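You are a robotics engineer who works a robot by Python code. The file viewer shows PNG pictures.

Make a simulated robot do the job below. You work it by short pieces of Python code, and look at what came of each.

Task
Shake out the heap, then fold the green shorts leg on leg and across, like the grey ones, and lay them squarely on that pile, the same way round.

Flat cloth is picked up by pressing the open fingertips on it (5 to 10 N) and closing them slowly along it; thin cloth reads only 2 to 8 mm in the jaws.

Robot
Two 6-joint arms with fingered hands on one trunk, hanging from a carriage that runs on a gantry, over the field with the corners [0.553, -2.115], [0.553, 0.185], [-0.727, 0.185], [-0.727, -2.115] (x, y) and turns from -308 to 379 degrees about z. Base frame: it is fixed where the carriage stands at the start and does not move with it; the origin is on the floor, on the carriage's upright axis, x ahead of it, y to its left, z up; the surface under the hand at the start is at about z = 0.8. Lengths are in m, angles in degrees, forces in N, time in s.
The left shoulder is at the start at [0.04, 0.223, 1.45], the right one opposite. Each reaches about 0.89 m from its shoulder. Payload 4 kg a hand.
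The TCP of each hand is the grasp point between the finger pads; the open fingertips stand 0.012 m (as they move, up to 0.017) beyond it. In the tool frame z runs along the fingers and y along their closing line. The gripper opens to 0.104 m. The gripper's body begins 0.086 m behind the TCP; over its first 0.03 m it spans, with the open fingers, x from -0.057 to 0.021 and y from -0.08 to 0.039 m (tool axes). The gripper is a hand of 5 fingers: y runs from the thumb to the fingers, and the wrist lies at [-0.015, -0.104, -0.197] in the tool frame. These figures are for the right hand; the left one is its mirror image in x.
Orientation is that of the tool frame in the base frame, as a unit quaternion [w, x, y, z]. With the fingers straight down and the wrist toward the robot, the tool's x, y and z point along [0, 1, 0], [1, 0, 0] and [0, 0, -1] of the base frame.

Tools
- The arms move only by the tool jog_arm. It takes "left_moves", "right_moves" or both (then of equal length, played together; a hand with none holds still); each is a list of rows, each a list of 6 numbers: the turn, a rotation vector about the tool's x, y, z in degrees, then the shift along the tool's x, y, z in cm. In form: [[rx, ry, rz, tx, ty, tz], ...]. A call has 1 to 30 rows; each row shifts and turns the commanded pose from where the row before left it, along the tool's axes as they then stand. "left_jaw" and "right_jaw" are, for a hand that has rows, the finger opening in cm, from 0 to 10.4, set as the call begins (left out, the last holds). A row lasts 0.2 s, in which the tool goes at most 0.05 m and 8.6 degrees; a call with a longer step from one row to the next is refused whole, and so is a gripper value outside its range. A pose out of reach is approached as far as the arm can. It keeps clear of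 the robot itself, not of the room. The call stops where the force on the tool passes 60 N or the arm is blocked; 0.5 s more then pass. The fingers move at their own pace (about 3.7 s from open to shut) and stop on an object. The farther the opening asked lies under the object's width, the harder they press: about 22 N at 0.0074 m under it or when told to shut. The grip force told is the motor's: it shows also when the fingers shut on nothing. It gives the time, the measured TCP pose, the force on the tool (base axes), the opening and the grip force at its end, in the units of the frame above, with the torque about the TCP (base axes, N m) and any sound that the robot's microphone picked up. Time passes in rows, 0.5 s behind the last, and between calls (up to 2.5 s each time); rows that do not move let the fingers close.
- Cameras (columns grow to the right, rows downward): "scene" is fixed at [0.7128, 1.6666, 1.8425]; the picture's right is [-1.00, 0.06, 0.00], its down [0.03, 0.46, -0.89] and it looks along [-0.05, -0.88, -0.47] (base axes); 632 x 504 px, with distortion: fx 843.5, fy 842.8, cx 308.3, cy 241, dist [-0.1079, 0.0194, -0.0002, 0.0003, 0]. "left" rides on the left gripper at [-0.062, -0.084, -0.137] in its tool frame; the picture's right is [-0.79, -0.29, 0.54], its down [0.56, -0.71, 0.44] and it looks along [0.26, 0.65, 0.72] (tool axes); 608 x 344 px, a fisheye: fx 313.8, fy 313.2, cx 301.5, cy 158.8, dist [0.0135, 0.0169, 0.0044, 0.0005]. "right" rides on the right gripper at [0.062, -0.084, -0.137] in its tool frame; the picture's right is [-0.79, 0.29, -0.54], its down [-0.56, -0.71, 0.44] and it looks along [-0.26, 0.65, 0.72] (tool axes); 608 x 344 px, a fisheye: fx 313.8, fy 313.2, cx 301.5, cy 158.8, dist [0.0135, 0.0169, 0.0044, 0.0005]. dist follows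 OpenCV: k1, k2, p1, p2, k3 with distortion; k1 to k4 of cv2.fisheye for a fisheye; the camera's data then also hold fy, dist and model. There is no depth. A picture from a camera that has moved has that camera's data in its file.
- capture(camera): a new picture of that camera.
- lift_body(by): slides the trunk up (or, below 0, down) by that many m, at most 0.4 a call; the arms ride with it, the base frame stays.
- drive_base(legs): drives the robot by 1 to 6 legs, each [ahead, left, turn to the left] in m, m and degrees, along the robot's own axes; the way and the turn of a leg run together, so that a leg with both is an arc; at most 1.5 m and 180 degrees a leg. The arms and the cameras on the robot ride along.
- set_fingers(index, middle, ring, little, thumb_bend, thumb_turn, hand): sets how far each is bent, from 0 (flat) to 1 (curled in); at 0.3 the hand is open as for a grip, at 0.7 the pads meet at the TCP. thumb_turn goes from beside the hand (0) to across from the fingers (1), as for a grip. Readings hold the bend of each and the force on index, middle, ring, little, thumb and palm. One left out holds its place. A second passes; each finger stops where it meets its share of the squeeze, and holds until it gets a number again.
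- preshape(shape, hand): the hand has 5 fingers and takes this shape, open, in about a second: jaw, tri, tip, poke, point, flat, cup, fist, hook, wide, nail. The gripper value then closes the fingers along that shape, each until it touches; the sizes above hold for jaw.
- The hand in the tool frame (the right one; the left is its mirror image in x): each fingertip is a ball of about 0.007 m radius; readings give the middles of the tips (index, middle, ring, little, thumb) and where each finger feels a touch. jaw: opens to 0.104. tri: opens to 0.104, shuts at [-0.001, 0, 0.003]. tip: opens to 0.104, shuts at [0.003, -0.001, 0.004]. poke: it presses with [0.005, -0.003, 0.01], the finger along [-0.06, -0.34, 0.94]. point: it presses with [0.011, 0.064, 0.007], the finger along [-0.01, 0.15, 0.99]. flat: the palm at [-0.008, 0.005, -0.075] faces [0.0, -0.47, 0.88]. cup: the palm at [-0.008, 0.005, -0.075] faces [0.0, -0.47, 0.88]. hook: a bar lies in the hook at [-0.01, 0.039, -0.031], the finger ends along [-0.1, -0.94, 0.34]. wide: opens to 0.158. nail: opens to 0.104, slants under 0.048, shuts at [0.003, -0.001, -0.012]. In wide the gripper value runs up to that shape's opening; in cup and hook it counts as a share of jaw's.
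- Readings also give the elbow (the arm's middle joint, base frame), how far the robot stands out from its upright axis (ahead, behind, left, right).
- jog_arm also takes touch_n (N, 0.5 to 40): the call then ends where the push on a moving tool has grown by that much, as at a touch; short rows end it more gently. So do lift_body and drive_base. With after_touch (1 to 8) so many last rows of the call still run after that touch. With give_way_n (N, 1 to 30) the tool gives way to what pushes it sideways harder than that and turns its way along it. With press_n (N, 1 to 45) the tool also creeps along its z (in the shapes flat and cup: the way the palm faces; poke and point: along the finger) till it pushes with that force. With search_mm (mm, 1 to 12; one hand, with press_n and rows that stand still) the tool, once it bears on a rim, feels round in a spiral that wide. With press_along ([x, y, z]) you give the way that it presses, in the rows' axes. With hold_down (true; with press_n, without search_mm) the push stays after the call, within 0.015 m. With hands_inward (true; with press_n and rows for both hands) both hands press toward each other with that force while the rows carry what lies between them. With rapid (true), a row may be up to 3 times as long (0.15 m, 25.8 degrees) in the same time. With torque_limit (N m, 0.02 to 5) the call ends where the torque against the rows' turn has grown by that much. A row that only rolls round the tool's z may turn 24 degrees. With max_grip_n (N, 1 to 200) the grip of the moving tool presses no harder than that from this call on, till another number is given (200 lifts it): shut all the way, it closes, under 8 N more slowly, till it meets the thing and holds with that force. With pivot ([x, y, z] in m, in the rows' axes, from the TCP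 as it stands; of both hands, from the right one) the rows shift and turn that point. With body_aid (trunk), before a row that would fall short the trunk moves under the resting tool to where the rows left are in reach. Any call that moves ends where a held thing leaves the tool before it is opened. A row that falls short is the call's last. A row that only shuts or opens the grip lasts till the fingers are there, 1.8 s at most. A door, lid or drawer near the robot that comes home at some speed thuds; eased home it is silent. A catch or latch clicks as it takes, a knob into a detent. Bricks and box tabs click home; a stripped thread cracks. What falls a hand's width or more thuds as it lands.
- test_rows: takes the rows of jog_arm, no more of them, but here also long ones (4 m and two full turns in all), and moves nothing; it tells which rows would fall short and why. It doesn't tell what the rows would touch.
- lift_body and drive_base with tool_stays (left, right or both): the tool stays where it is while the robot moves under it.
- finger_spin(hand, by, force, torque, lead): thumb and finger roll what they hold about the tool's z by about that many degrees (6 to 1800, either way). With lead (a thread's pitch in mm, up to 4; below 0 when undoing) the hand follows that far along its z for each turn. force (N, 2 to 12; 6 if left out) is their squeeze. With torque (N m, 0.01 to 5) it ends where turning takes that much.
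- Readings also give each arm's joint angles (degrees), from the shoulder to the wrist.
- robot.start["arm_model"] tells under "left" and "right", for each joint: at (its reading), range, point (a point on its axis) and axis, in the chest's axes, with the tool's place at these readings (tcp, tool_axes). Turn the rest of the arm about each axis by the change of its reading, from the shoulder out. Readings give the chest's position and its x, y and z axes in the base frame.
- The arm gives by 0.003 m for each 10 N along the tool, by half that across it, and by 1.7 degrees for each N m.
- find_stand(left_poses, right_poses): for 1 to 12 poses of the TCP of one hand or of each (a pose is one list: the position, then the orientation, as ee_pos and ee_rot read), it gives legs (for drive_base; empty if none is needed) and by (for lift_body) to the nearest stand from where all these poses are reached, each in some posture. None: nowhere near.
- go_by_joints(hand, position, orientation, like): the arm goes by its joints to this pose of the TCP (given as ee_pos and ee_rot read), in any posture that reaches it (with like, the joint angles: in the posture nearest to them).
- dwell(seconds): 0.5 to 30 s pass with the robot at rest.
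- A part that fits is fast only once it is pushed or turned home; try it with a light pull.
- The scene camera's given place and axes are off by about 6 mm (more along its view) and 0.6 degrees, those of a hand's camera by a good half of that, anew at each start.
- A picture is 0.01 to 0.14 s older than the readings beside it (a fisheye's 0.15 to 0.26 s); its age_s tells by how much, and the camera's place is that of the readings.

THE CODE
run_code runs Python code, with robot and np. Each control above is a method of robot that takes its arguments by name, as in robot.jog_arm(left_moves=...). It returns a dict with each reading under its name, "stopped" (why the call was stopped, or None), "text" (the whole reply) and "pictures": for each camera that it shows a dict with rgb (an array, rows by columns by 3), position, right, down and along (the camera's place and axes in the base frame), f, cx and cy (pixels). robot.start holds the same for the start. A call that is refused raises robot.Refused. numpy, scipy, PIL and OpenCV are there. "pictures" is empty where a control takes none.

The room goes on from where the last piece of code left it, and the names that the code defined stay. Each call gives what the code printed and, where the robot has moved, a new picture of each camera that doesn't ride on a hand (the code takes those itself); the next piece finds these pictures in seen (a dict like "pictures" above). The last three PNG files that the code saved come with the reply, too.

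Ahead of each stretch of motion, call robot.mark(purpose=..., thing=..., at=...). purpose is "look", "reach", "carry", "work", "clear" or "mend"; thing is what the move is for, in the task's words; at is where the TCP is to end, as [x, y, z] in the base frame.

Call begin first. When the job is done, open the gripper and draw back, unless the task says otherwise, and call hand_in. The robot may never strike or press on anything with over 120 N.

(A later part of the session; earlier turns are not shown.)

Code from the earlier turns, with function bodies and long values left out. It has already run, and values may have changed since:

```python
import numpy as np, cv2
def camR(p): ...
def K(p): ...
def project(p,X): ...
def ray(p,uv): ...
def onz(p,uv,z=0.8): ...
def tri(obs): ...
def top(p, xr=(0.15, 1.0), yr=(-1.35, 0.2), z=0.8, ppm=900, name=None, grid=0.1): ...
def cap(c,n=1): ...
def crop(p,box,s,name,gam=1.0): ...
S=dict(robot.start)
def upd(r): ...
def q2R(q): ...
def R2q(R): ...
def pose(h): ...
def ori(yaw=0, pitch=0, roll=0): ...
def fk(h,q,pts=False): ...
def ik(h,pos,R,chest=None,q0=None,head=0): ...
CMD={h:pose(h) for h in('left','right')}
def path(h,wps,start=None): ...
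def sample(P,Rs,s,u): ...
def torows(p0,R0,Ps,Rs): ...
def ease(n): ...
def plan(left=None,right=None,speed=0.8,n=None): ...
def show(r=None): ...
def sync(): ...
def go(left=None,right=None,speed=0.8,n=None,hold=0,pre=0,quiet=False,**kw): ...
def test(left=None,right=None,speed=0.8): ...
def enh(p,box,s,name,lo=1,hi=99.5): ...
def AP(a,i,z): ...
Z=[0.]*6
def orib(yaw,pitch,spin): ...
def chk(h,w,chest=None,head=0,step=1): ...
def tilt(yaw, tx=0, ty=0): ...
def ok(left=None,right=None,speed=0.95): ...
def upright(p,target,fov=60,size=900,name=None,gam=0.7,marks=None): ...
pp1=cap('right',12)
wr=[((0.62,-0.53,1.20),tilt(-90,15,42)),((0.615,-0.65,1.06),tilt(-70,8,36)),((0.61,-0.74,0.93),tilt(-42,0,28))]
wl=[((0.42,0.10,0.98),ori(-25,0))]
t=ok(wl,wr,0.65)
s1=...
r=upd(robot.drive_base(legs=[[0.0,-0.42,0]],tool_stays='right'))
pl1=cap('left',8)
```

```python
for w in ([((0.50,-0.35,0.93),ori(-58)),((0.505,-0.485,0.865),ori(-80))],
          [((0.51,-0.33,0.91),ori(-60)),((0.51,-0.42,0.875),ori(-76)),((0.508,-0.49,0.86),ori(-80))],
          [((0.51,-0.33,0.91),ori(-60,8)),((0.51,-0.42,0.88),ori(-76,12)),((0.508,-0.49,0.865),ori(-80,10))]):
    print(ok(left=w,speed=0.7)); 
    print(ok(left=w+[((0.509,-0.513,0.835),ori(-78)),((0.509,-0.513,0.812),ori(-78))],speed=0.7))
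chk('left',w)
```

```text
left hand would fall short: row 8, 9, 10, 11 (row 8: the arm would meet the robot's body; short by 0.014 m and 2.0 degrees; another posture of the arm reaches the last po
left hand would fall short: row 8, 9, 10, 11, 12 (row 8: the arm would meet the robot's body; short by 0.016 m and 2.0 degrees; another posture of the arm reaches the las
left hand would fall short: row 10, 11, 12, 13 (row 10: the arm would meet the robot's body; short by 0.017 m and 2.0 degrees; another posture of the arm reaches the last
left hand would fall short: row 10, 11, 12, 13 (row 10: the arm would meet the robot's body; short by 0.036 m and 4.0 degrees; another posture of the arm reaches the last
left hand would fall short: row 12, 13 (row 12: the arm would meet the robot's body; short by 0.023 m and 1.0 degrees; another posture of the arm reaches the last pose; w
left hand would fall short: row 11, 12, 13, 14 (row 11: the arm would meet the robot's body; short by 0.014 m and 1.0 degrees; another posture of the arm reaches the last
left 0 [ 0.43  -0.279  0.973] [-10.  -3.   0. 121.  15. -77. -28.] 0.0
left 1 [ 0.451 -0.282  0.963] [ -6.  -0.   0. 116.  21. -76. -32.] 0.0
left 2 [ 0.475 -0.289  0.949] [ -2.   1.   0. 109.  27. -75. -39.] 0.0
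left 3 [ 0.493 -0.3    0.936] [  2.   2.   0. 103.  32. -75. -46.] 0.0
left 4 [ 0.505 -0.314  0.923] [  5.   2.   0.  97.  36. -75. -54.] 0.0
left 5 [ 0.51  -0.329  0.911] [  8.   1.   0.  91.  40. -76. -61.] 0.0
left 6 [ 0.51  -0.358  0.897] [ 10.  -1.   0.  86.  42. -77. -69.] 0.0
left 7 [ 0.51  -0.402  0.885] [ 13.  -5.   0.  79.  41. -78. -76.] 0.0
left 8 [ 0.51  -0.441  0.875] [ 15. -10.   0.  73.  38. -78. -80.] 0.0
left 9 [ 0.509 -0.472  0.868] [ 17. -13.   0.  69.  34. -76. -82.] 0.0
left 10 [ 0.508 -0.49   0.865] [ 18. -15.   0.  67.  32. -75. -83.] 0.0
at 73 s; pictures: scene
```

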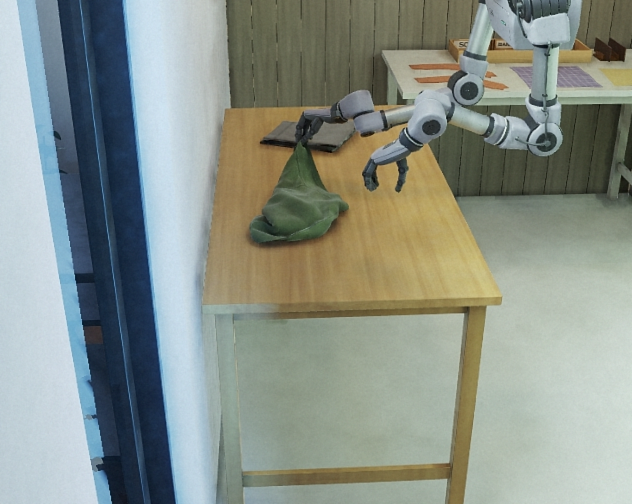

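```python
wl=[((0.495,-0.375,0.895),ori(-66))]; wr=[((0.60,-0.76,0.91),ori(5,12))]
t=ok(wl,wr,0.7); print(t)
if t=='OK':
    go(left=wl,right=wr,speed=0.7,left_jaw=5.0)
    r=upd(robot.drive_base(legs=[[0.0,-0.10,0]],tool_stays='right')); sync(); show(r); print(r['text'][-60:])
    pl2=cap('left',8)
    crop(pl2,(200,0,608,344),3,'a.png',0.8)
    top(pl2,(0.42,0.66),(-0.66,-0.40),z=0.815,ppm=4000,name='b.png',grid=0.02)
```

```text
OK
9 rows
t 74.8 stopped None base [0.0261, -0.4893, 0.1] chest [0.026, -0.4873, 1.4491]
  left [ 0.4953 -0.3756  0.8954] yaw,pitch,roll [-66.1  -0.4  -0.2] F [0.2, 0.2, 0.1] open 0.0497 grip 0.1 [0.0, 0.0, 0.1, 0.0, 0.0, 0.1] q [9.6, -9.3, 0.0, 87.4, 24.1, -81.6, -66.0]
  right [ 0.6006 -0.7605  0.9103] yaw,pitch,roll [ 4.9 12.2 -0. ] F [0.4, 0.8, 0.1] open 0.0 grip 22.3 [0.1, 0.0, 0.0, 0.0, 0.0, 0.0] q [9.0, 2.0, 0.0, 81.6, 7.8, -41.7, -7.8]
t 77.3 stopped None base [0.0234, -0.5755, 0.0] chest [0.026, -0.5757, 1.4491]
  left [ 0.495  -0.4635  0.8953] yaw,pitch,roll [-66.   -0.4  -0.2] F [0.3, 0.2, -0.2] open 0.0497 grip 0.1 [0.0, 0.0, 0.0, 0.0, 0.0, 0.1] q [9.5, -9.3, 0.0, 87.5, 24.1, -81.6, -65.9]
  right [ 0.6002 -0.7593  0.9097] yaw,pitch,roll [ 4.8 12.2 -0. ] F [0.4, 0.5, -0.1] open 0.0 grip 22.2 [0.1, 0.1, 0.1, 0.0, 0.0, 0.1] q [8.9, -10.1, 0.0, 80.0, -6.4, -40.0, -4.8]
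0002], [0.0, -0.0002, 1.0]]
stops so far: 1
cut short: leg 1
at 77 s; pictures: scene, a.png, b.png
```

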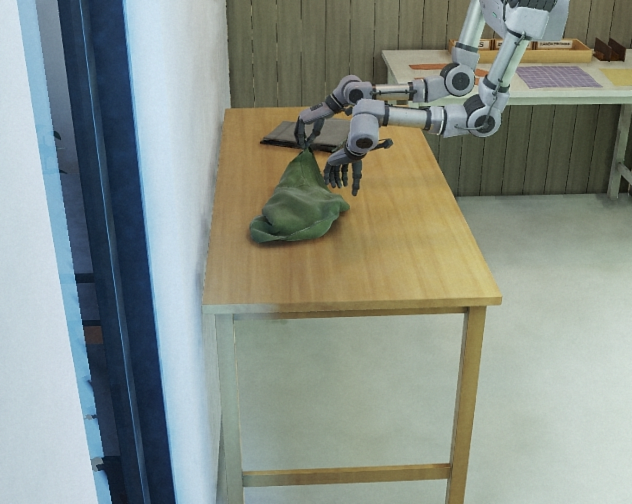

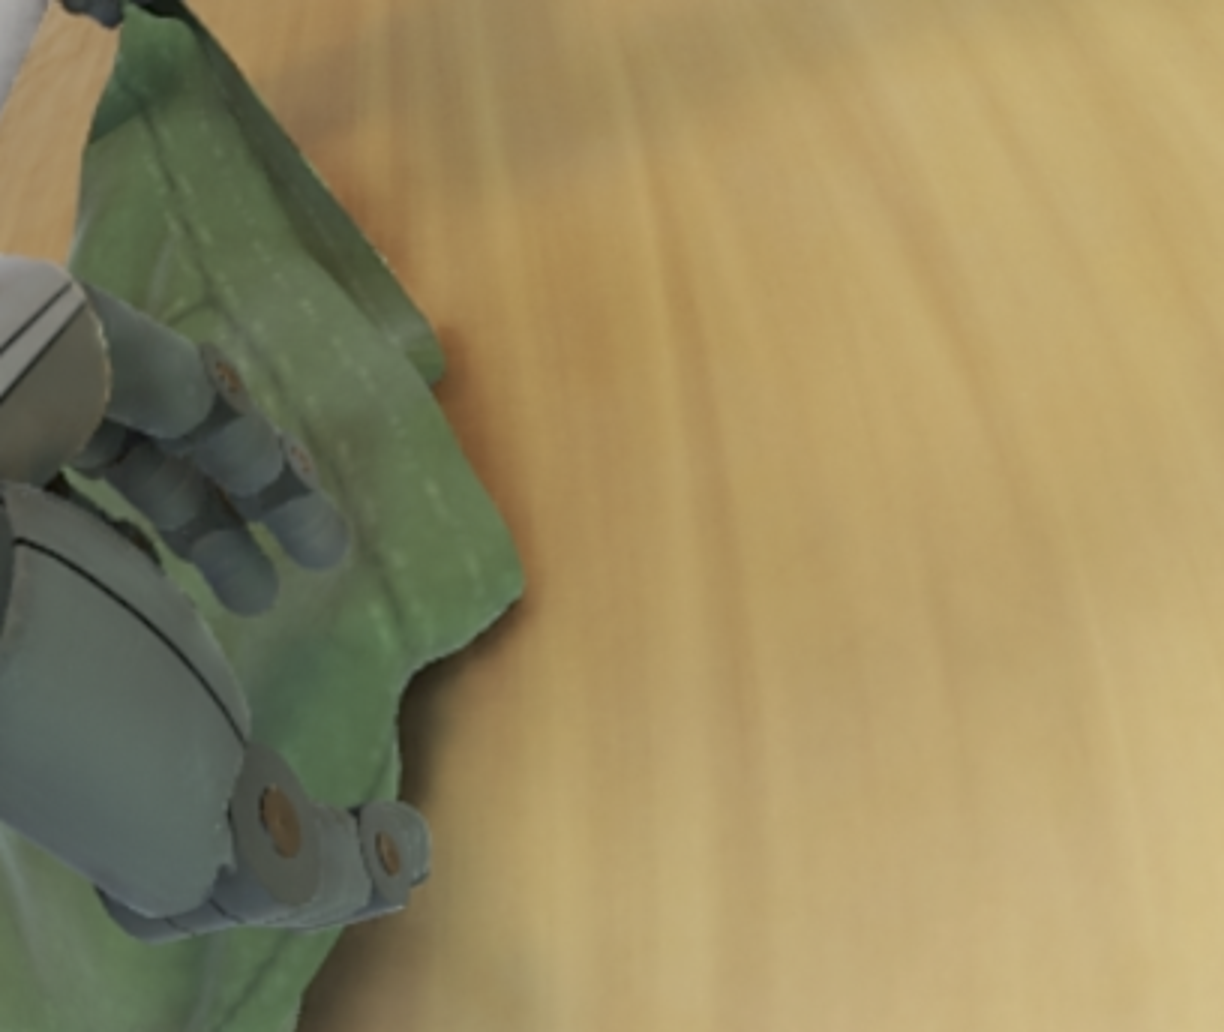

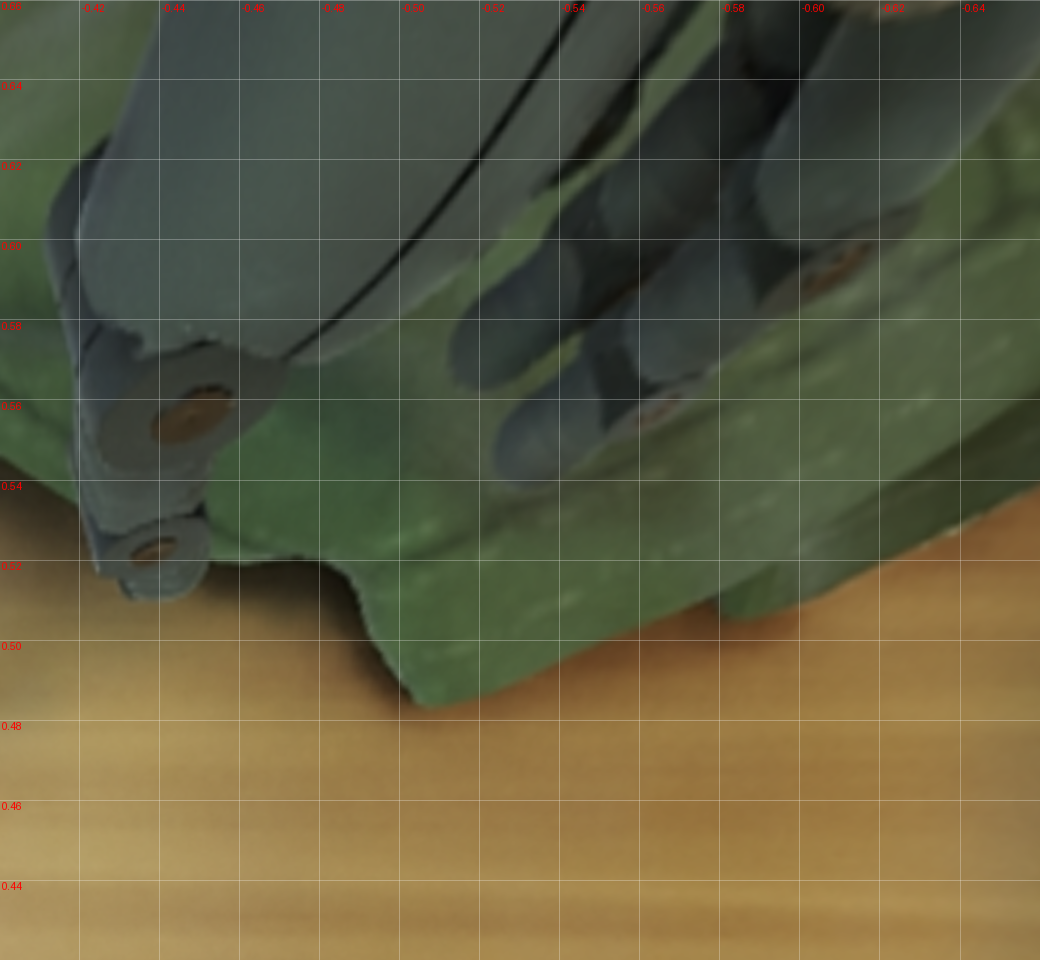

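```python
print(tri([(pl1,(458,76.3)),(pl2,(374,199))]),tri([(pl1,(429.5,79.5)),(pl2,(337.3,221.7))]))
RB=ori(-66,3); Bp=np.array([0.5094,-0.515])
w=[((0.506,-0.503,0.86),RB),(np.r_[Bp,0.835],RB)]
t=ok(left=w+[(np.r_[Bp,0.805],RB)]); print(t)
if t=='OK':
    go(left=w,speed=0.5,quiet=True)
    go(left=[(np.r_[Bp,0.802],RB)],n=7,touch_n=3)
    print(S['left_fingertips'])
    pl3=cap('left',2); crop(pl3,(200,100,470,344),4,'a.png',0.7)
```

```text
(array([ 0.4858708 , -0.50693039,  0.80669991]), [array([-0.8,  0.1]), array([ 1. , -0.9])]) (array([ 0.5239473 , -0.4947598 ,  0.79844358]), [array([-0.3, -0. ]), array([ 0.4, -0.2])])
left hand would fall short: row 2 (row 2: the arm would meet the robot's body; short by 0.037 m and 1.0 degrees; another posture of the arm reaches the last pose; with bo
at 77 s; pictures: scene
```

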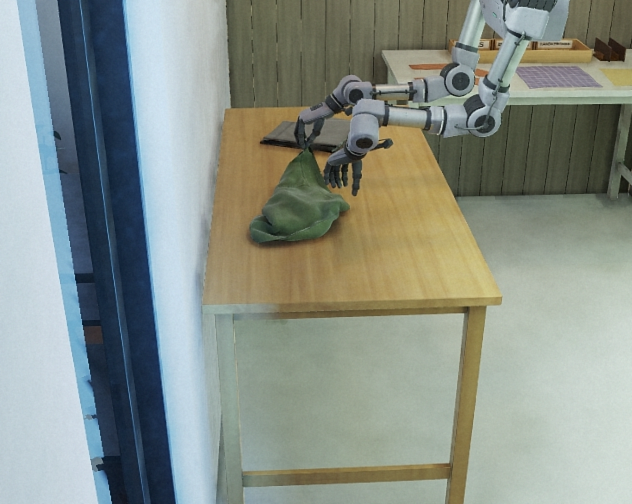

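```python
Bp=np.array([0.511,-0.516])
for yaw in (-66,-72,-78):
    RB=ori(yaw,3)
    w=[((0.503,-0.485,0.862),ori(yaw,8)),((0.509,-0.508,0.842),ori(yaw,5)),(np.r_[Bp,0.832],RB)]
    t=ok(left=w+[(np.r_[Bp,0.805],RB)],speed=0.3); print(yaw,ik('left',*w[1]),ik('left',*w[2]),t)
    if t=='OK': break
if t=='OK':
    go(left=w,speed=0.45,quiet=True)
    go(left=[(np.r_[Bp,0.802],RB)],n=7,touch_n=3)
    print(S['left_fingertips'])
    pl3=cap('left',2); crop(pl3,(200,100,470,344),4,'a.png',0.7)
```

```text
-66 (array([ 13., -11.,   0.,  72.,  29., -68., -72.]), 0.0) (array([ 14., -12.,   0.,  68.,  26., -66., -72.]), 0.0) left hand would fall short: row 7 (row 7: the arm would meet the robot's body; short by 0.012 m and 1.0 degrees; another posture of the arm reaches the last pose; with bo
-72 (array([ 15., -10.,   0.,  69.,  31., -72., -77.]), 0.0) (array([ 16., -11.,   0.,  65.,  28., -69., -77.]), 0.0) OK
left off by [-0.0003  0.0004  0.0115] 0.4
7 rows
t 80.8 stopped stopped in row 6 (left hand): the force on the tool changed by as much as was asked; the commanded pose now lies on the row's line, as far along as the tool got base [0.0234, -0.5756, 0.0] chest [0.0261, -0.5759, 1.449]
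  left [ 0.5107 -0.5156  0.8135] yaw,pitch,roll [-72.    3.2   0.3] F [0.1, 0.3, 1.2] open 0.05 grip 0.0 [0.1, 0.0, 0.0, 0.0, 0.5, 0.0] q [17.6, -10.6, 0.0, 60.2, 30.1, -65.9, -79.7]
  right [ 0.6004 -0.76    0.9099] yaw,pitch,roll [ 4.8 12.2 -0. ] F [0.8, 0.3, -0.1] open 0.0 grip 22.1 [0.0, 0.1, 0.0, 0.0, 0.0, 0.1] q [8.9, -10.1, 0.0, 80.1, -6.4, -40.0, -4.8]
[[-0.0075, 0.0324, 0.0044], [0.0102, 0.0321, 0.0035], [0.0297, 0.0325, -0.0005], [0.0501, 0.032, -0.0126], [-0.0007, -0.033, 0.0029]]
at 81 s; pictures: scene, a.png
```

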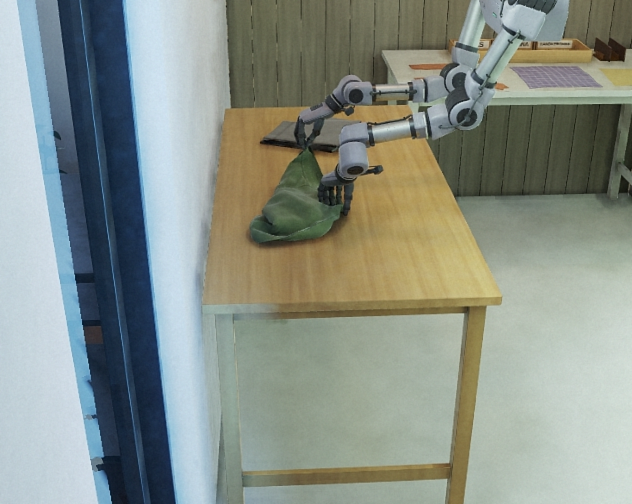

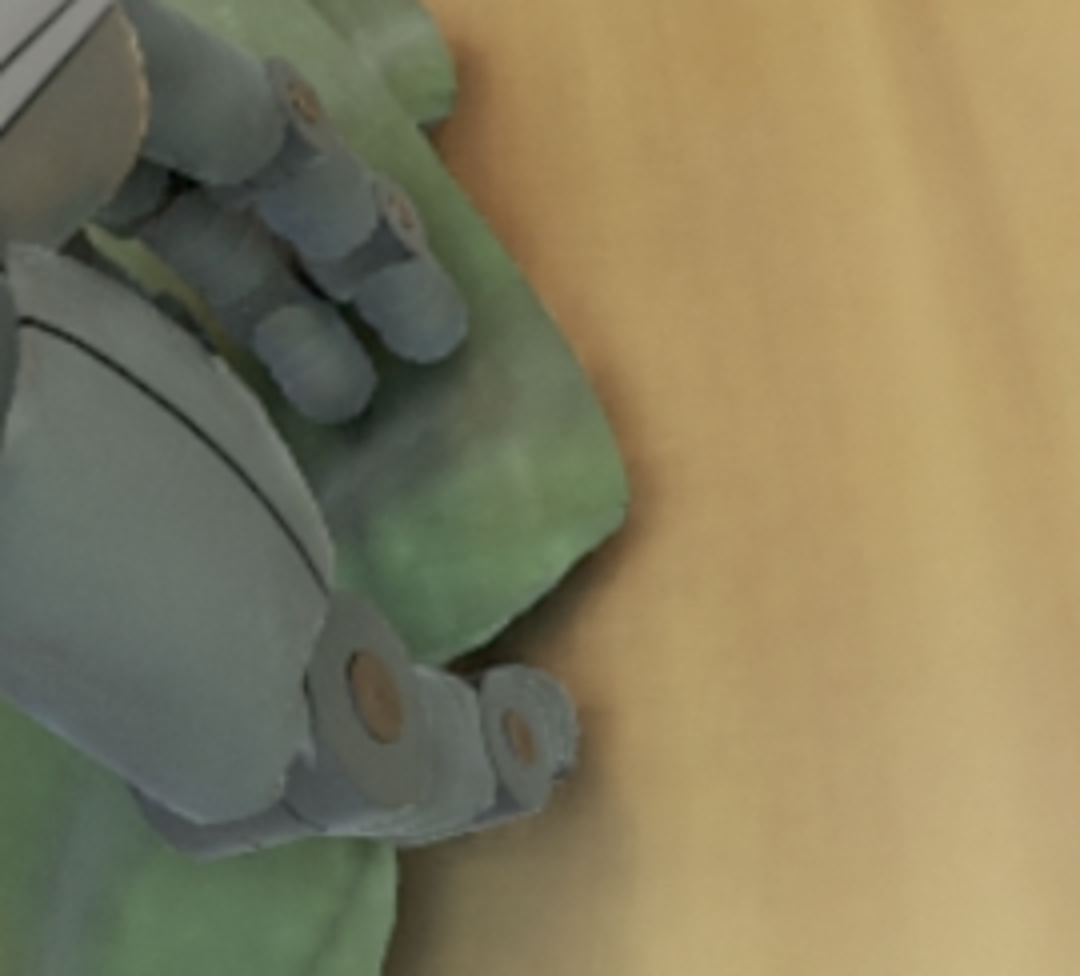

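```python
r=upd(robot.jog_arm(left_moves=[Z]*4,left_jaw=0,press_n=8)); CMD['left']=pose('left'); show(r); print(S['left_fingertips'])
pl4=cap('left',2); crop(pl4,(200,100,470,344),4,'a.png',0.7)
```

```text
t 84.2 stopped None base [0.0234, -0.5756, 0.0] chest [0.0263, -0.5759, 1.4491]
  left [ 0.5127 -0.5166  0.8135] yaw,pitch,roll [-72.    3.4   0.4] F [-0.4, -0.3, 9.0] open 0.0 grip 22.0 [0.0, 0.1, 0.0, 0.1, 0.0, 0.0] q [17.9, -10.6, 0.0, 59.7, 30.2, -65.6, -80.0]
  right [ 0.6007 -0.7598  0.91  ] yaw,pitch,roll [ 4.8 12.2 -0. ] F [0.5, 0.6, -0.3] open 0.0 grip 22.0 [0.0, 0.1, 0.1, 0.0, 0.0, 0.0] q [8.9, -10.1, 0.0, 80.0, -6.4, -40.0, -4.8]
[[-0.0069, 0.0057, 0.0055], [0.0099, 0.0059, 0.004], [0.0262, 0.0008, 0.0004], [0.0433, 0.0013, -0.0122], [0.0004, -0.0086, 0.0038]]
at 84 s; pictures: scene, a.png
```

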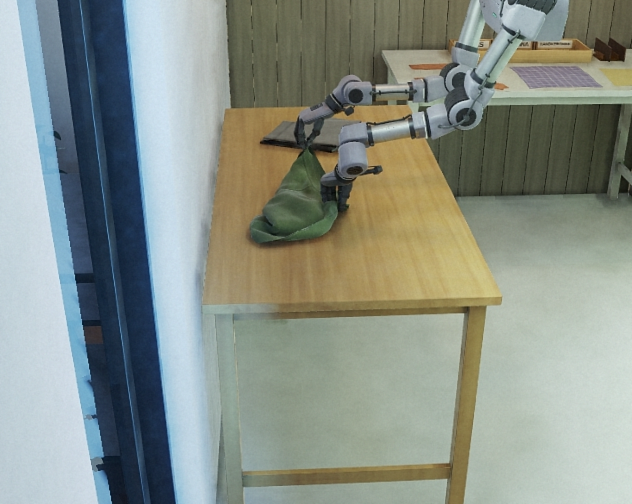

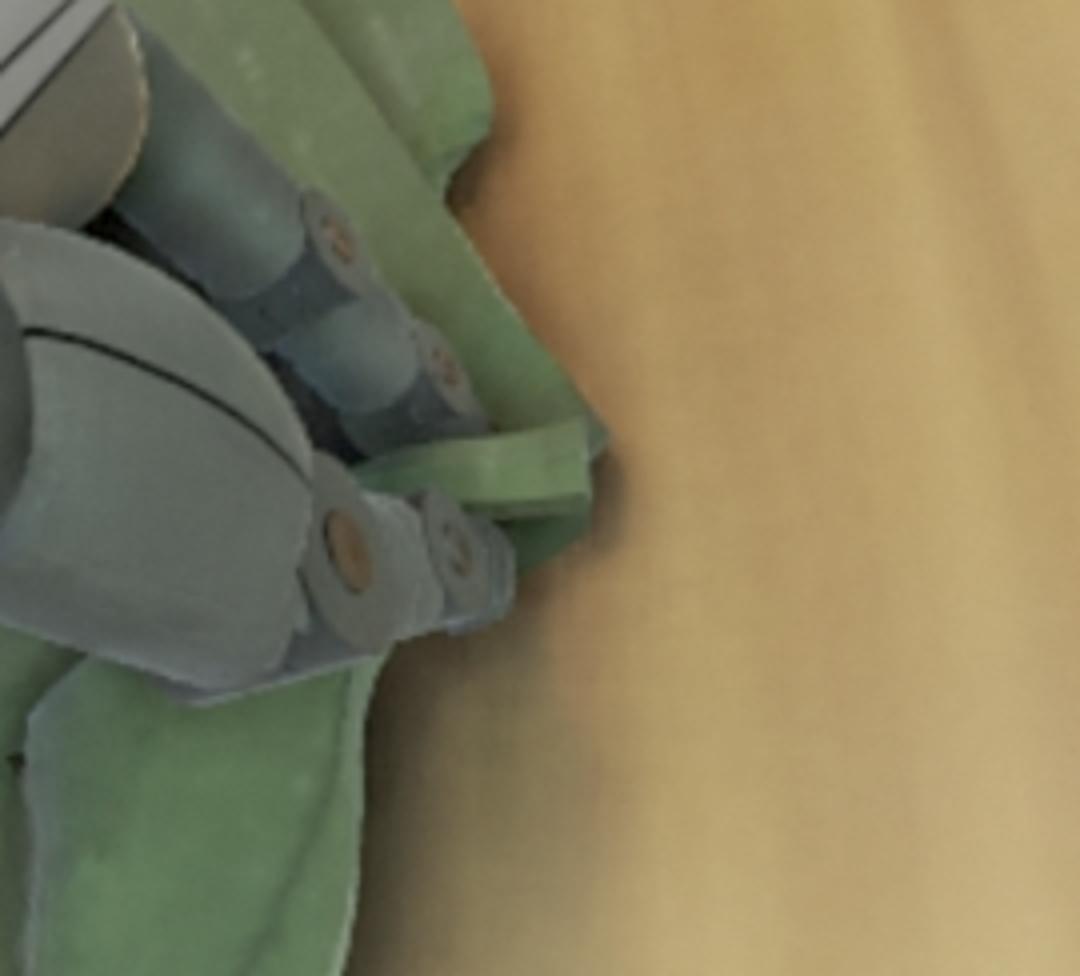

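```python
yc=-0.576
wl=[((0.525,-0.485,0.87),ori(-70,8)),((0.56,-0.44,1.0),ori(-60,14)),((0.62,yc+0.155,1.38),ori(-40,35))]
wr=[((0.60,-0.765,0.93),ori(8,13)),((0.60,-0.752,1.02),ori(14,17)),((0.62,yc-0.155,1.38),ori(22,35))]
t=ok(wl,wr,0.65); print(t); chk('left',wl,step=4); chk('right',wr,step=4)
if t=='OK':
    robot.mark(purpose='work',thing='green shorts, lift by both waistband corners',at=[0.62,yc+0.155,1.38])
    go(left=wl,right=wr,speed=0.65)
    s1=cap('scene'); p2=cap('left'); p1=cap('right')
    crop(s1,(200,0,460,260),4,'a.png',0.7); crop(p2,(0,0,608,344),2,'b.png',0.7); crop(p1,(0,0,608,344),2,'c.png',0.7)
```

```text
right hand would fall short: row 10, 11, 12, 13, 14, 15, 16, 17, 18, 19 (row 10: the arm would meet the robot's body; short by 0.008 m and 1.0 degrees; another posture of
left 0 [ 0.516 -0.506  0.83 ] [ 17.  -9.   0.  65.  32. -69. -79.] 0.0
left 4 [ 0.555 -0.443  0.98 ] [ 15.  -0.   0.  93.  43. -81. -58.] 0.0
left 8 [ 0.589 -0.428  1.148] [ 20.   5.   0. 112.  47. -85. -35.] 0.0
left 12 [ 0.614 -0.421  1.323] [ 35.   7.   0. 120.  45. -89. -15.] 0.0
left 14 [ 0.62  -0.421  1.38 ] [ 41.   6.   0. 121.  43. -91. -10.] 0.0
right 0 [ 0.6   -0.765  0.929] [  8.  -9.   0.  85.  -1. -44. -10.] 0.0
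right 4 [ 0.601 -0.745  1.099] [ 11. -12.   0. 111.   6. -67. -19.] 0.0
right 8 [ 0.611 -0.733  1.279] [ 27. -13.   0. 124.   8. -87. -17.] 0.0
right 11 [ 0.62  -0.731  1.38 ] [ 40. -11.   0. 124.  11. -95. -12.] 0.0
at 84 s; pictures: scene
```

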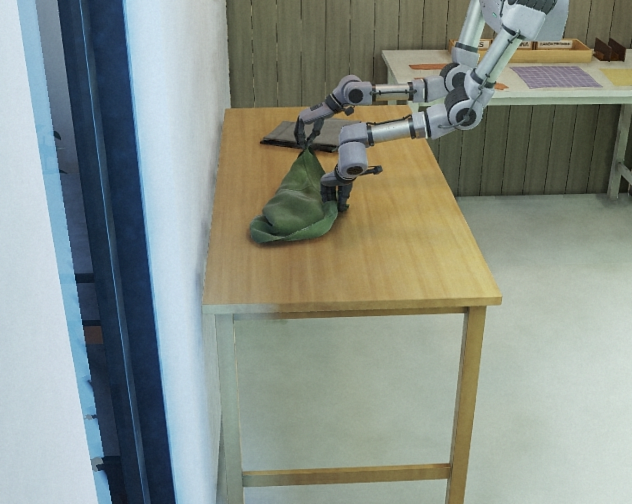

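```python
wr=[((0.60,-0.765,0.93),ori(14,13)),((0.60,-0.752,1.02),ori(25,17)),((0.62,yc-0.155,1.38),ori(38,35))]
t=ok(wl,wr,0.65); print(t)
if t=='OK':
    robot.mark(purpose='work',thing='green shorts, lift by both waistband corners',at=[0.62,yc+0.155,1.38])
    go(left=wl,right=wr,speed=0.65)
    s1=cap('scene'); p2=cap('left'); p1=cap('right')
    crop(s1,(200,0,460,260),4,'a.png',0.7); crop(p2,(0,0,608,344),2,'b.png',0.7); crop(p1,(0,0,608,344),2,'c.png',0.7)
```

```text
OK
left off by [ 0.0006 -0.0008 -0.0046] 0.7
19 rows
t 88.5 stopped None base [0.0234, -0.5756, 0.0] chest [0.0257, -0.5759, 1.449]
  left [ 0.6206 -0.4218  1.3754] yaw,pitch,roll [-40.4  34.5  -0. ] F [-0.8, -2.8, -1.2] open 0.0 grip 21.7 [0.0, 0.0, 0.0, 0.1, 0.0, 0.0] q [40.6, 5.8, 0.0, 120.1, 43.1, -91.7, -10.1]
  right [ 0.619  -0.7309  1.3793] yaw,pitch,roll [38.1 34.9 -0.4] F [1.5, 3.4, -1.8] open 0.0 grip 21.5 [0.0, 0.0, 0.1, 0.1, 0.0, 0.0] q [40.4, 4.2, 0.0, 121.5, 39.6, -92.2, -9.8]
at 89 s; pictures: scene, a.png, b.png, c.png
```

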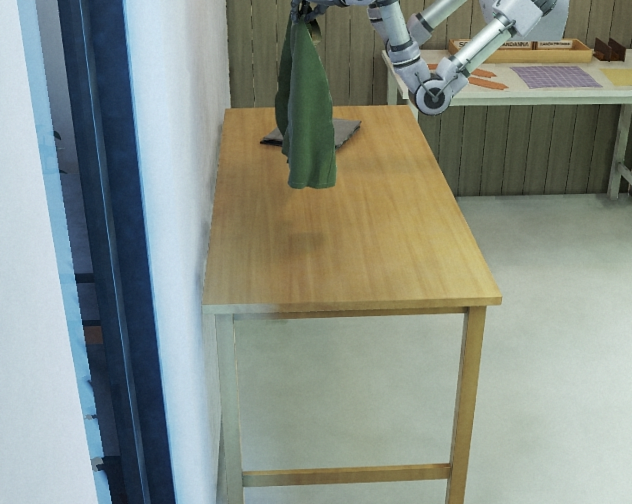

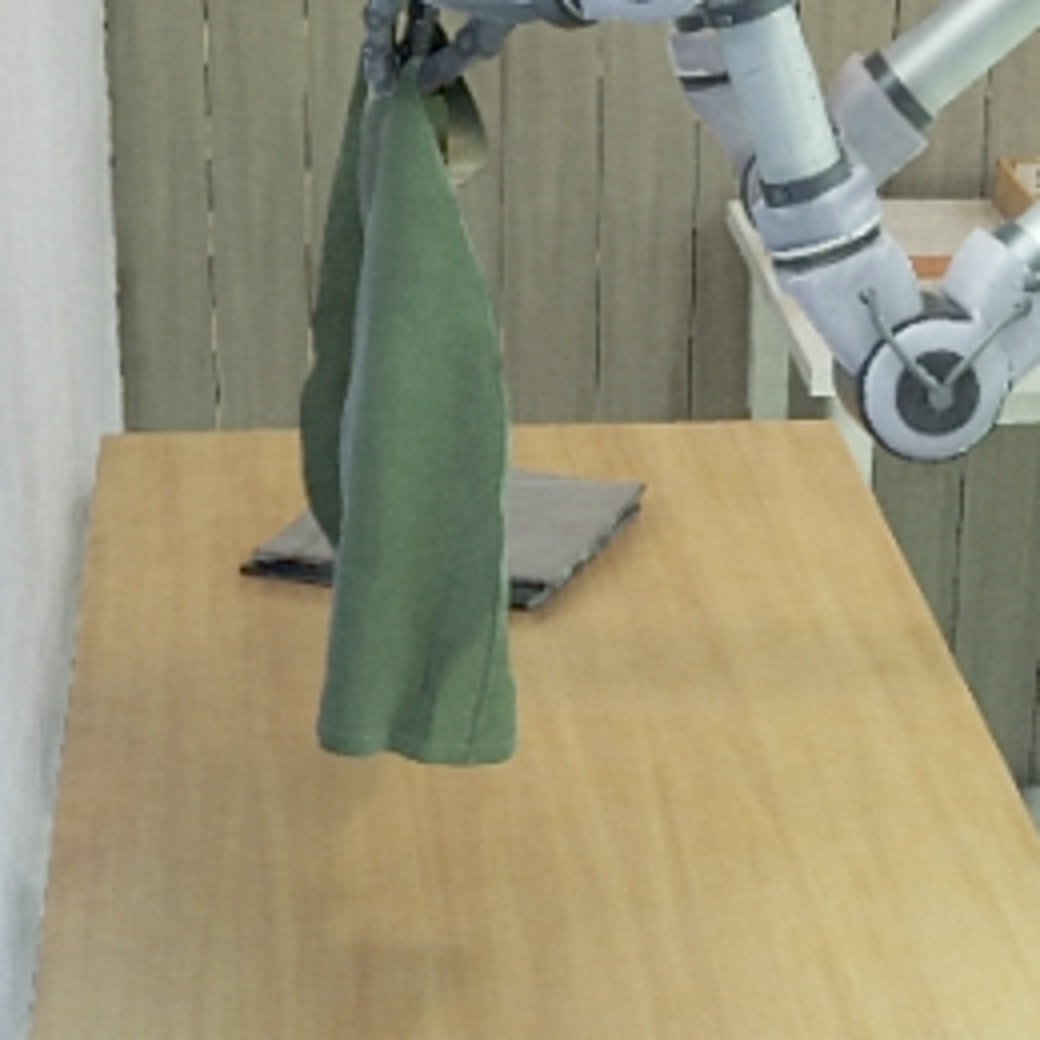

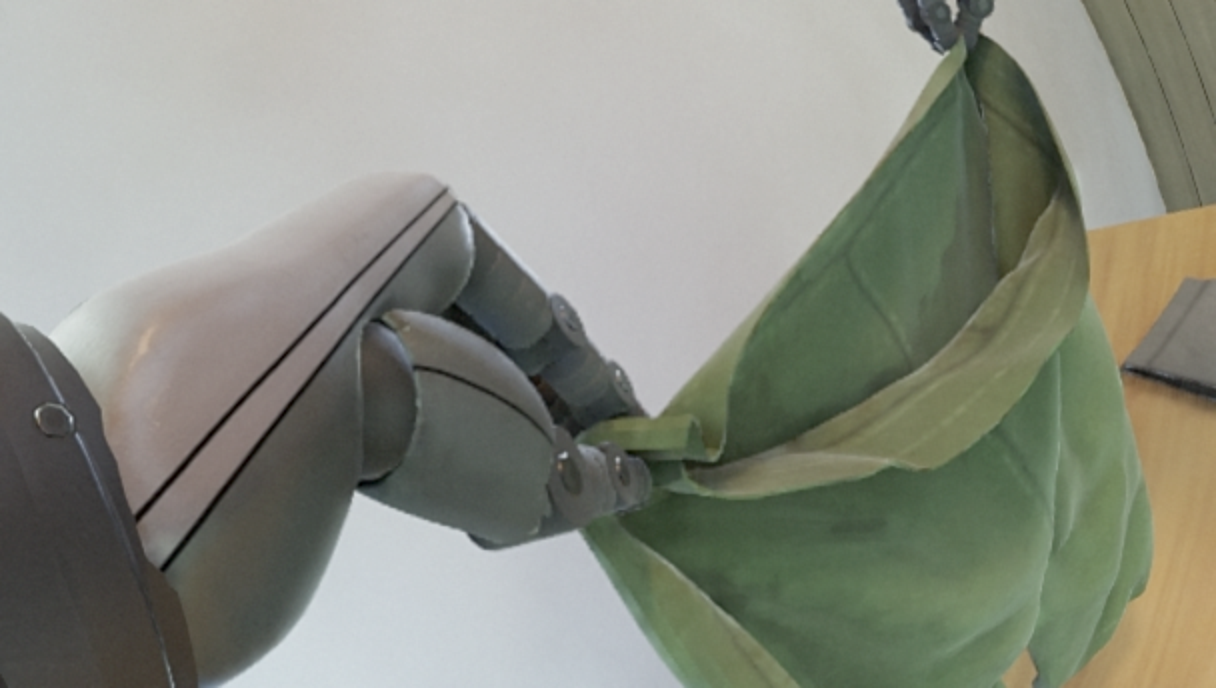

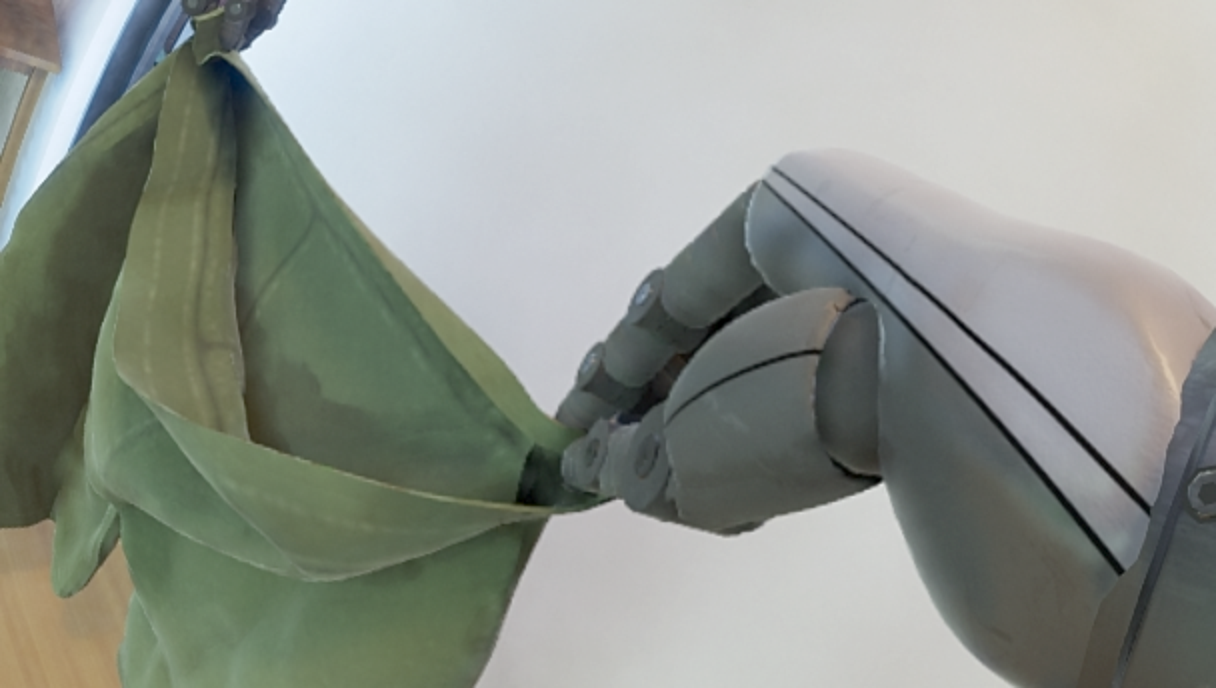

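```python
print('edge',onz(pp1,[(501.5,20),(512,65),(522.5,110)],0.802))
def onx(p,uv,x):
    r=ray(p,uv); o=np.array(p['position']); return o+r*((x-o[0])/r[:,0])[:,None]
print('centre front',onx(p2,[(425,128)],0.62),onx(p1,[(160,103)],0.62))
print('hem',onx(s1,[(310,188)],0.6))
def rows_base(h,deltas):
    R=CMD[h][1]
    return [[0,0,0]+[float(x) for x in R.inv().apply(d)*100] for d in deltas]
up=np.array([0.03,0,0.085])
def shake(h,sg):
    return rows_base(h,[np.array([0,-sg*0.005,0]),up,-up,up,-up,up,-up,np.zeros(3)])
print(robot.test_rows(left_moves=shake('left',1),right_moves=shake('right',-1))['text'][:200])
```

```text
edge [[ 0.16077838 -1.46699348  0.802     ]
 [ 0.16727678 -1.25321759  0.802     ]
 [ 0.16325305 -1.08020778  0.802     ]]
centre front [[ 0.62       -0.53831312  1.35207356]] [[ 0.62       -0.58324553  1.35818833]]
hem [[ 0.6        -0.20529978  1.00320643]]
every row is in reach
left fingertips at the last pose, as now bent (base frame): [[0.624, -0.436, 1.375], [0.635, -0.425, 1.375], [0.639, -0.407, 1.375], [0.645, -0.39, 1.386], [0.62, -0.422, 1.369]]
at 91 s; pictures: scene
```

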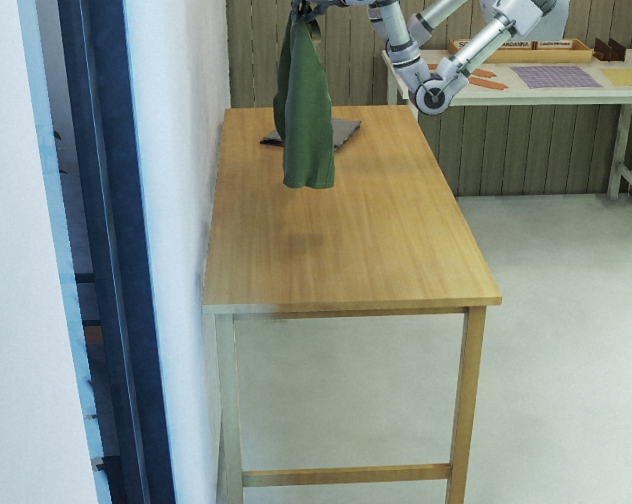

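```python
robot.mark(purpose='work',thing='green shorts, shake out',at=[0.50,-0.36,1.38])
r=upd(robot.drive_base(legs=[[-0.13,0.06,0]])); sync(); show(r)
r=upd(robot.jog_arm(left_moves=shake('left',1),right_moves=shake('right',-1),rapid=True)); sync(); show(r)
s1=cap('scene'); p2=cap('left'); p1=cap('right')
crop(s1,(200,0,460,260),4,'a.png',0.7); crop(p2,(0,0,608,344),2,'b.png',0.7); crop(p1,(0,0,608,344),2,'c.png',0.7)
```

```text
t 93.1 stopped None base [-0.1053, -0.5181, -0.2] chest [-0.1037, -0.5162, 1.4491]
  left [ 0.4914 -0.3624  1.3756] yaw,pitch,roll [-40.   34.6  -0.2] F [-1.0, -2.6, -1.2] open 0.0 grip 22.5 [0.0, 0.0, 0.1, 0.0, 0.1, 0.0] q [40.4, 5.7, 0.0, 120.2, 42.8, -91.4, -9.9]
  right [ 0.4897 -0.6711  1.3795] yaw,pitch,roll [38.1 35.1 -0.4] F [1.1, 3.4, -1.7] open 0.0 grip 22.1 [0.1, 0.0, 0.0, 0.0, 0.0, 0.1] q [40.3, 4.2, 0.0, 121.5, 39.7, -92.1, -9.8]
t 95.9 stopped None base [-0.1057, -0.5179, -0.2] chest [-0.1042, -0.516, 1.4491]
  left [ 0.4907 -0.3669  1.3752] yaw,pitch,roll [-40.   34.6  -0.2] F [-0.8, -0.7, -1.2] open 0.0 grip 21.3 [0.0, 0.1, 0.1, 0.0, 0.0, 0.0] q [40.5, 4.3, 0.0, 120.3, 41.5, -92.0, -10.4]
  right [ 0.4898 -0.6654  1.3793] yaw,pitch,roll [38.2 35.  -0.4] F [1.1, 1.6, -1.5] open 0.0 grip 22.3 [0.0, 0.1, 0.0, 0.0, 0.0, 0.0] q [40.5, 2.7, 0.0, 121.3, 38.3, -92.6, -10.4]
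at 96 s; pictures: scene, a.png, b.png, c.png
```

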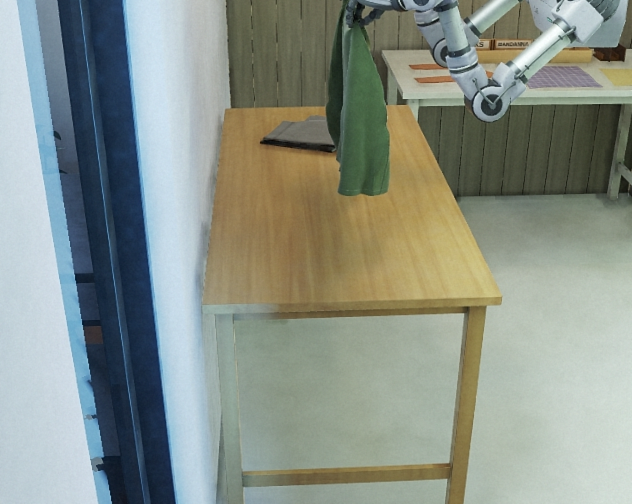

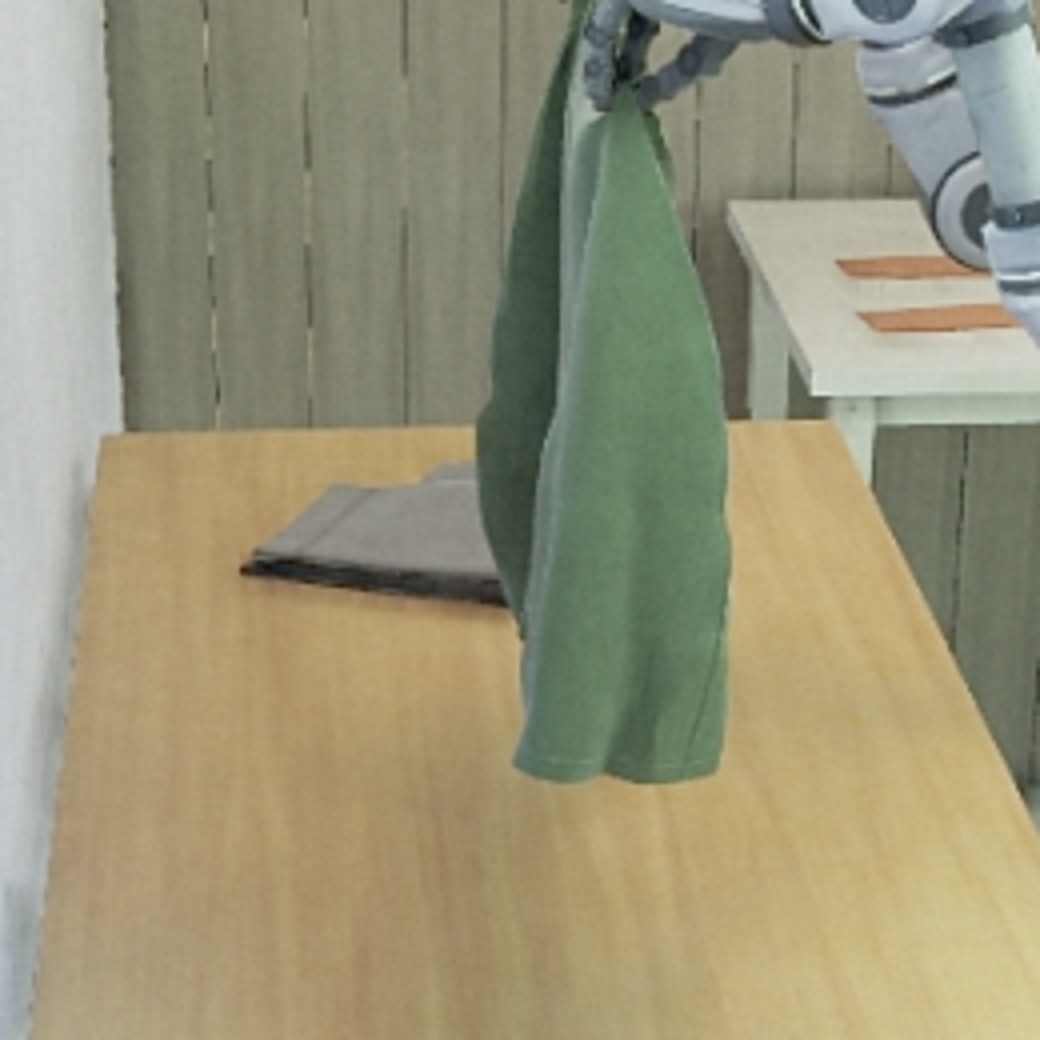

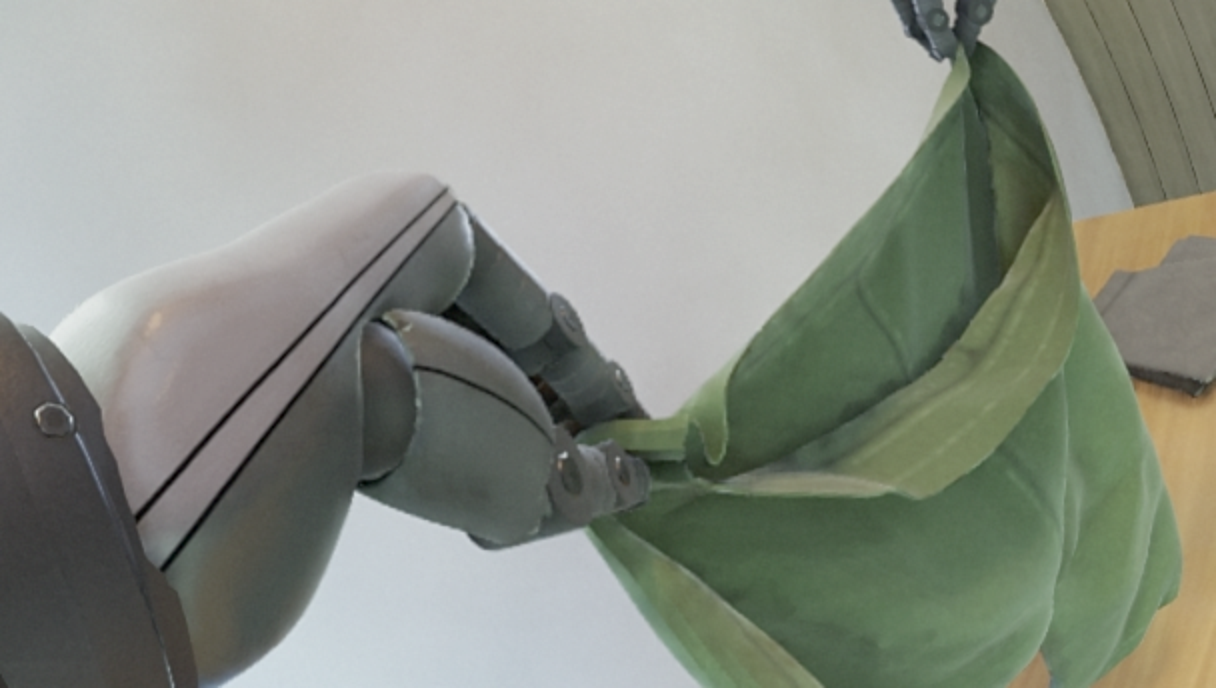

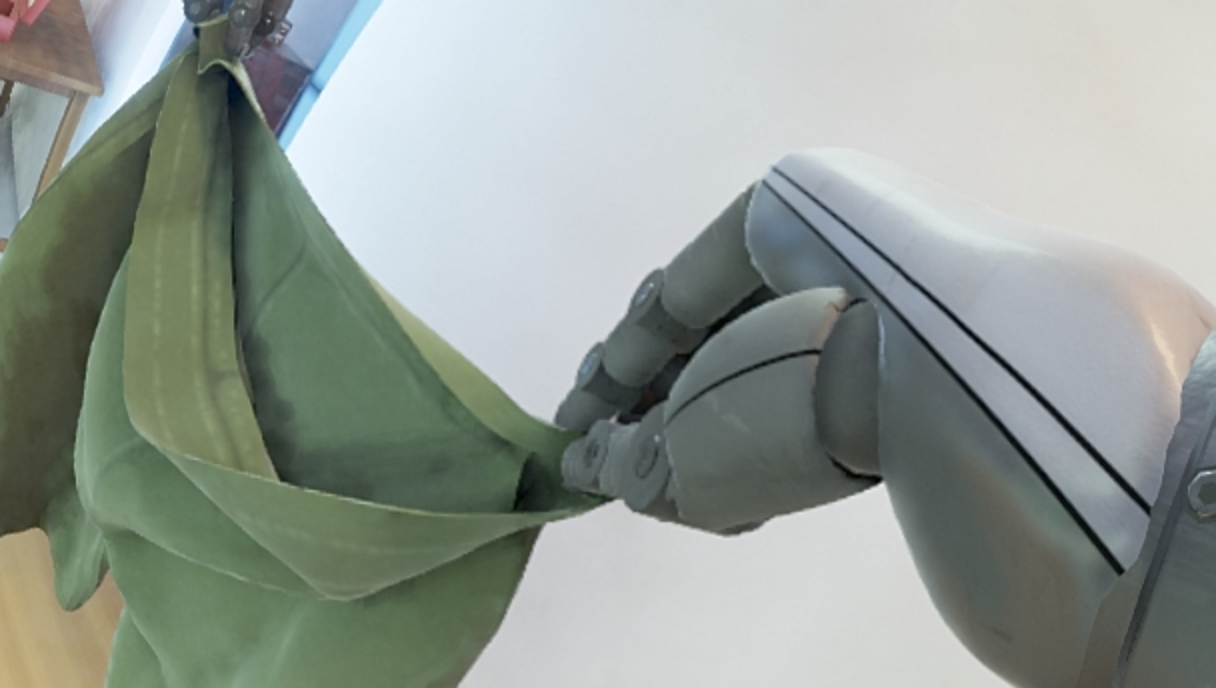

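```python
yc=-0.516; hw=0.153
def both(pts,yawl,yawr,hw,yc):
    return [((x,yc+hw,z),ori(yawl,p)) for x,z,p in pts],[((x,yc-hw,z),ori(yawr,p)) for x,z,p in pts]
pts=[(0.70,1.365,45),(0.655,1.26,42),(0.42,1.015,32),(0.235,0.865,26),(0.16,0.83,24)]
wl,wr=both(pts,-40,38,hw,yc)
out,_,_=plan(wl,wr,0.85); print(len(out['left_moves'])); t=ok(wl,wr,0.85); print(t)
chk('right',wr,step=4)
if t=='OK':
    robot.mark(purpose='work',thing='green shorts, lay them out flat',at=[0.16,yc+hw,0.83])
    go(left=wl,right=wr,speed=0.85)
    s1=cap('scene',3); p2=cap('left',3); p1=cap('right',3)
    top(s1,(0.05,0.85),(-1.0,-0.1),z=0.81,ppm=1200,name='a.png'); crop(p2,(0,0,608,344),2,'b.png',0.7); crop(p1,(0,0,608,344),2,'c.png',0.7)
```

```text
30
OK
right 0 [ 0.516 -0.666  1.379] [ 42.   3.   0. 116.  38. -89. -13.] 0.0
right 4 [ 0.67  -0.668  1.374] [ 58.   3.   0.  76.  45. -66. -30.] 0.0
right 8 [ 0.689 -0.669  1.333] [ 56.   3.   0.  70.  50. -59. -37.] 0.0
right 12 [ 0.624 -0.669  1.213] [ 37.   4.   0.  85.  49. -58. -38.] 0.0
right 16 [ 0.538 -0.669  1.121] [ 20.   4.   0.  98.  48. -57. -39.] 0.0
right 20 [ 0.443 -0.669  1.036] [  3.   3.   0. 107.  48. -54. -44.] 0.0
right 24 [ 0.35  -0.669  0.951] [-12.   3.   0. 110.  52. -47. -54.] 0.0
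right 28 [ 0.251 -0.669  0.875] [-25.   4.   0. 108.  60. -40. -68.] 0.0
right 32 [ 0.16  -0.669  0.83 ] [-35.   5.   0. 106.  70. -35. -81.] 0.0
30 rows
t 105.3 stopped None base [-0.1057, -0.5179, -0.2] chest [-0.104, -0.5159, 1.4491]
  left [ 0.1599 -0.363   0.8306] yaw,pitch,roll [-40.2  24.4  -0.1] F [-0.2, -1.8, -0.1] open 0.0 grip 22.3 [0.0, 0.1, 0.0, 0.0, 0.0, 0.0] q [-34.1, 6.0, 0.0, 105.6, 71.9, -36.6, -82.6]
  right [ 0.1603 -0.6682  0.8301] yaw,pitch,roll [37.8 24.3 -0. ] F [1.2, 2.4, -0.4] open 0.0 grip 21.4 [0.0, 0.0, 0.0, 0.0, 0.1, 0.0] q [-34.7, 4.8, 0.0, 105.8, 70.7, -34.7, -81.7]
at 105 s; pictures: scene, a.png, b.png, c.png
```

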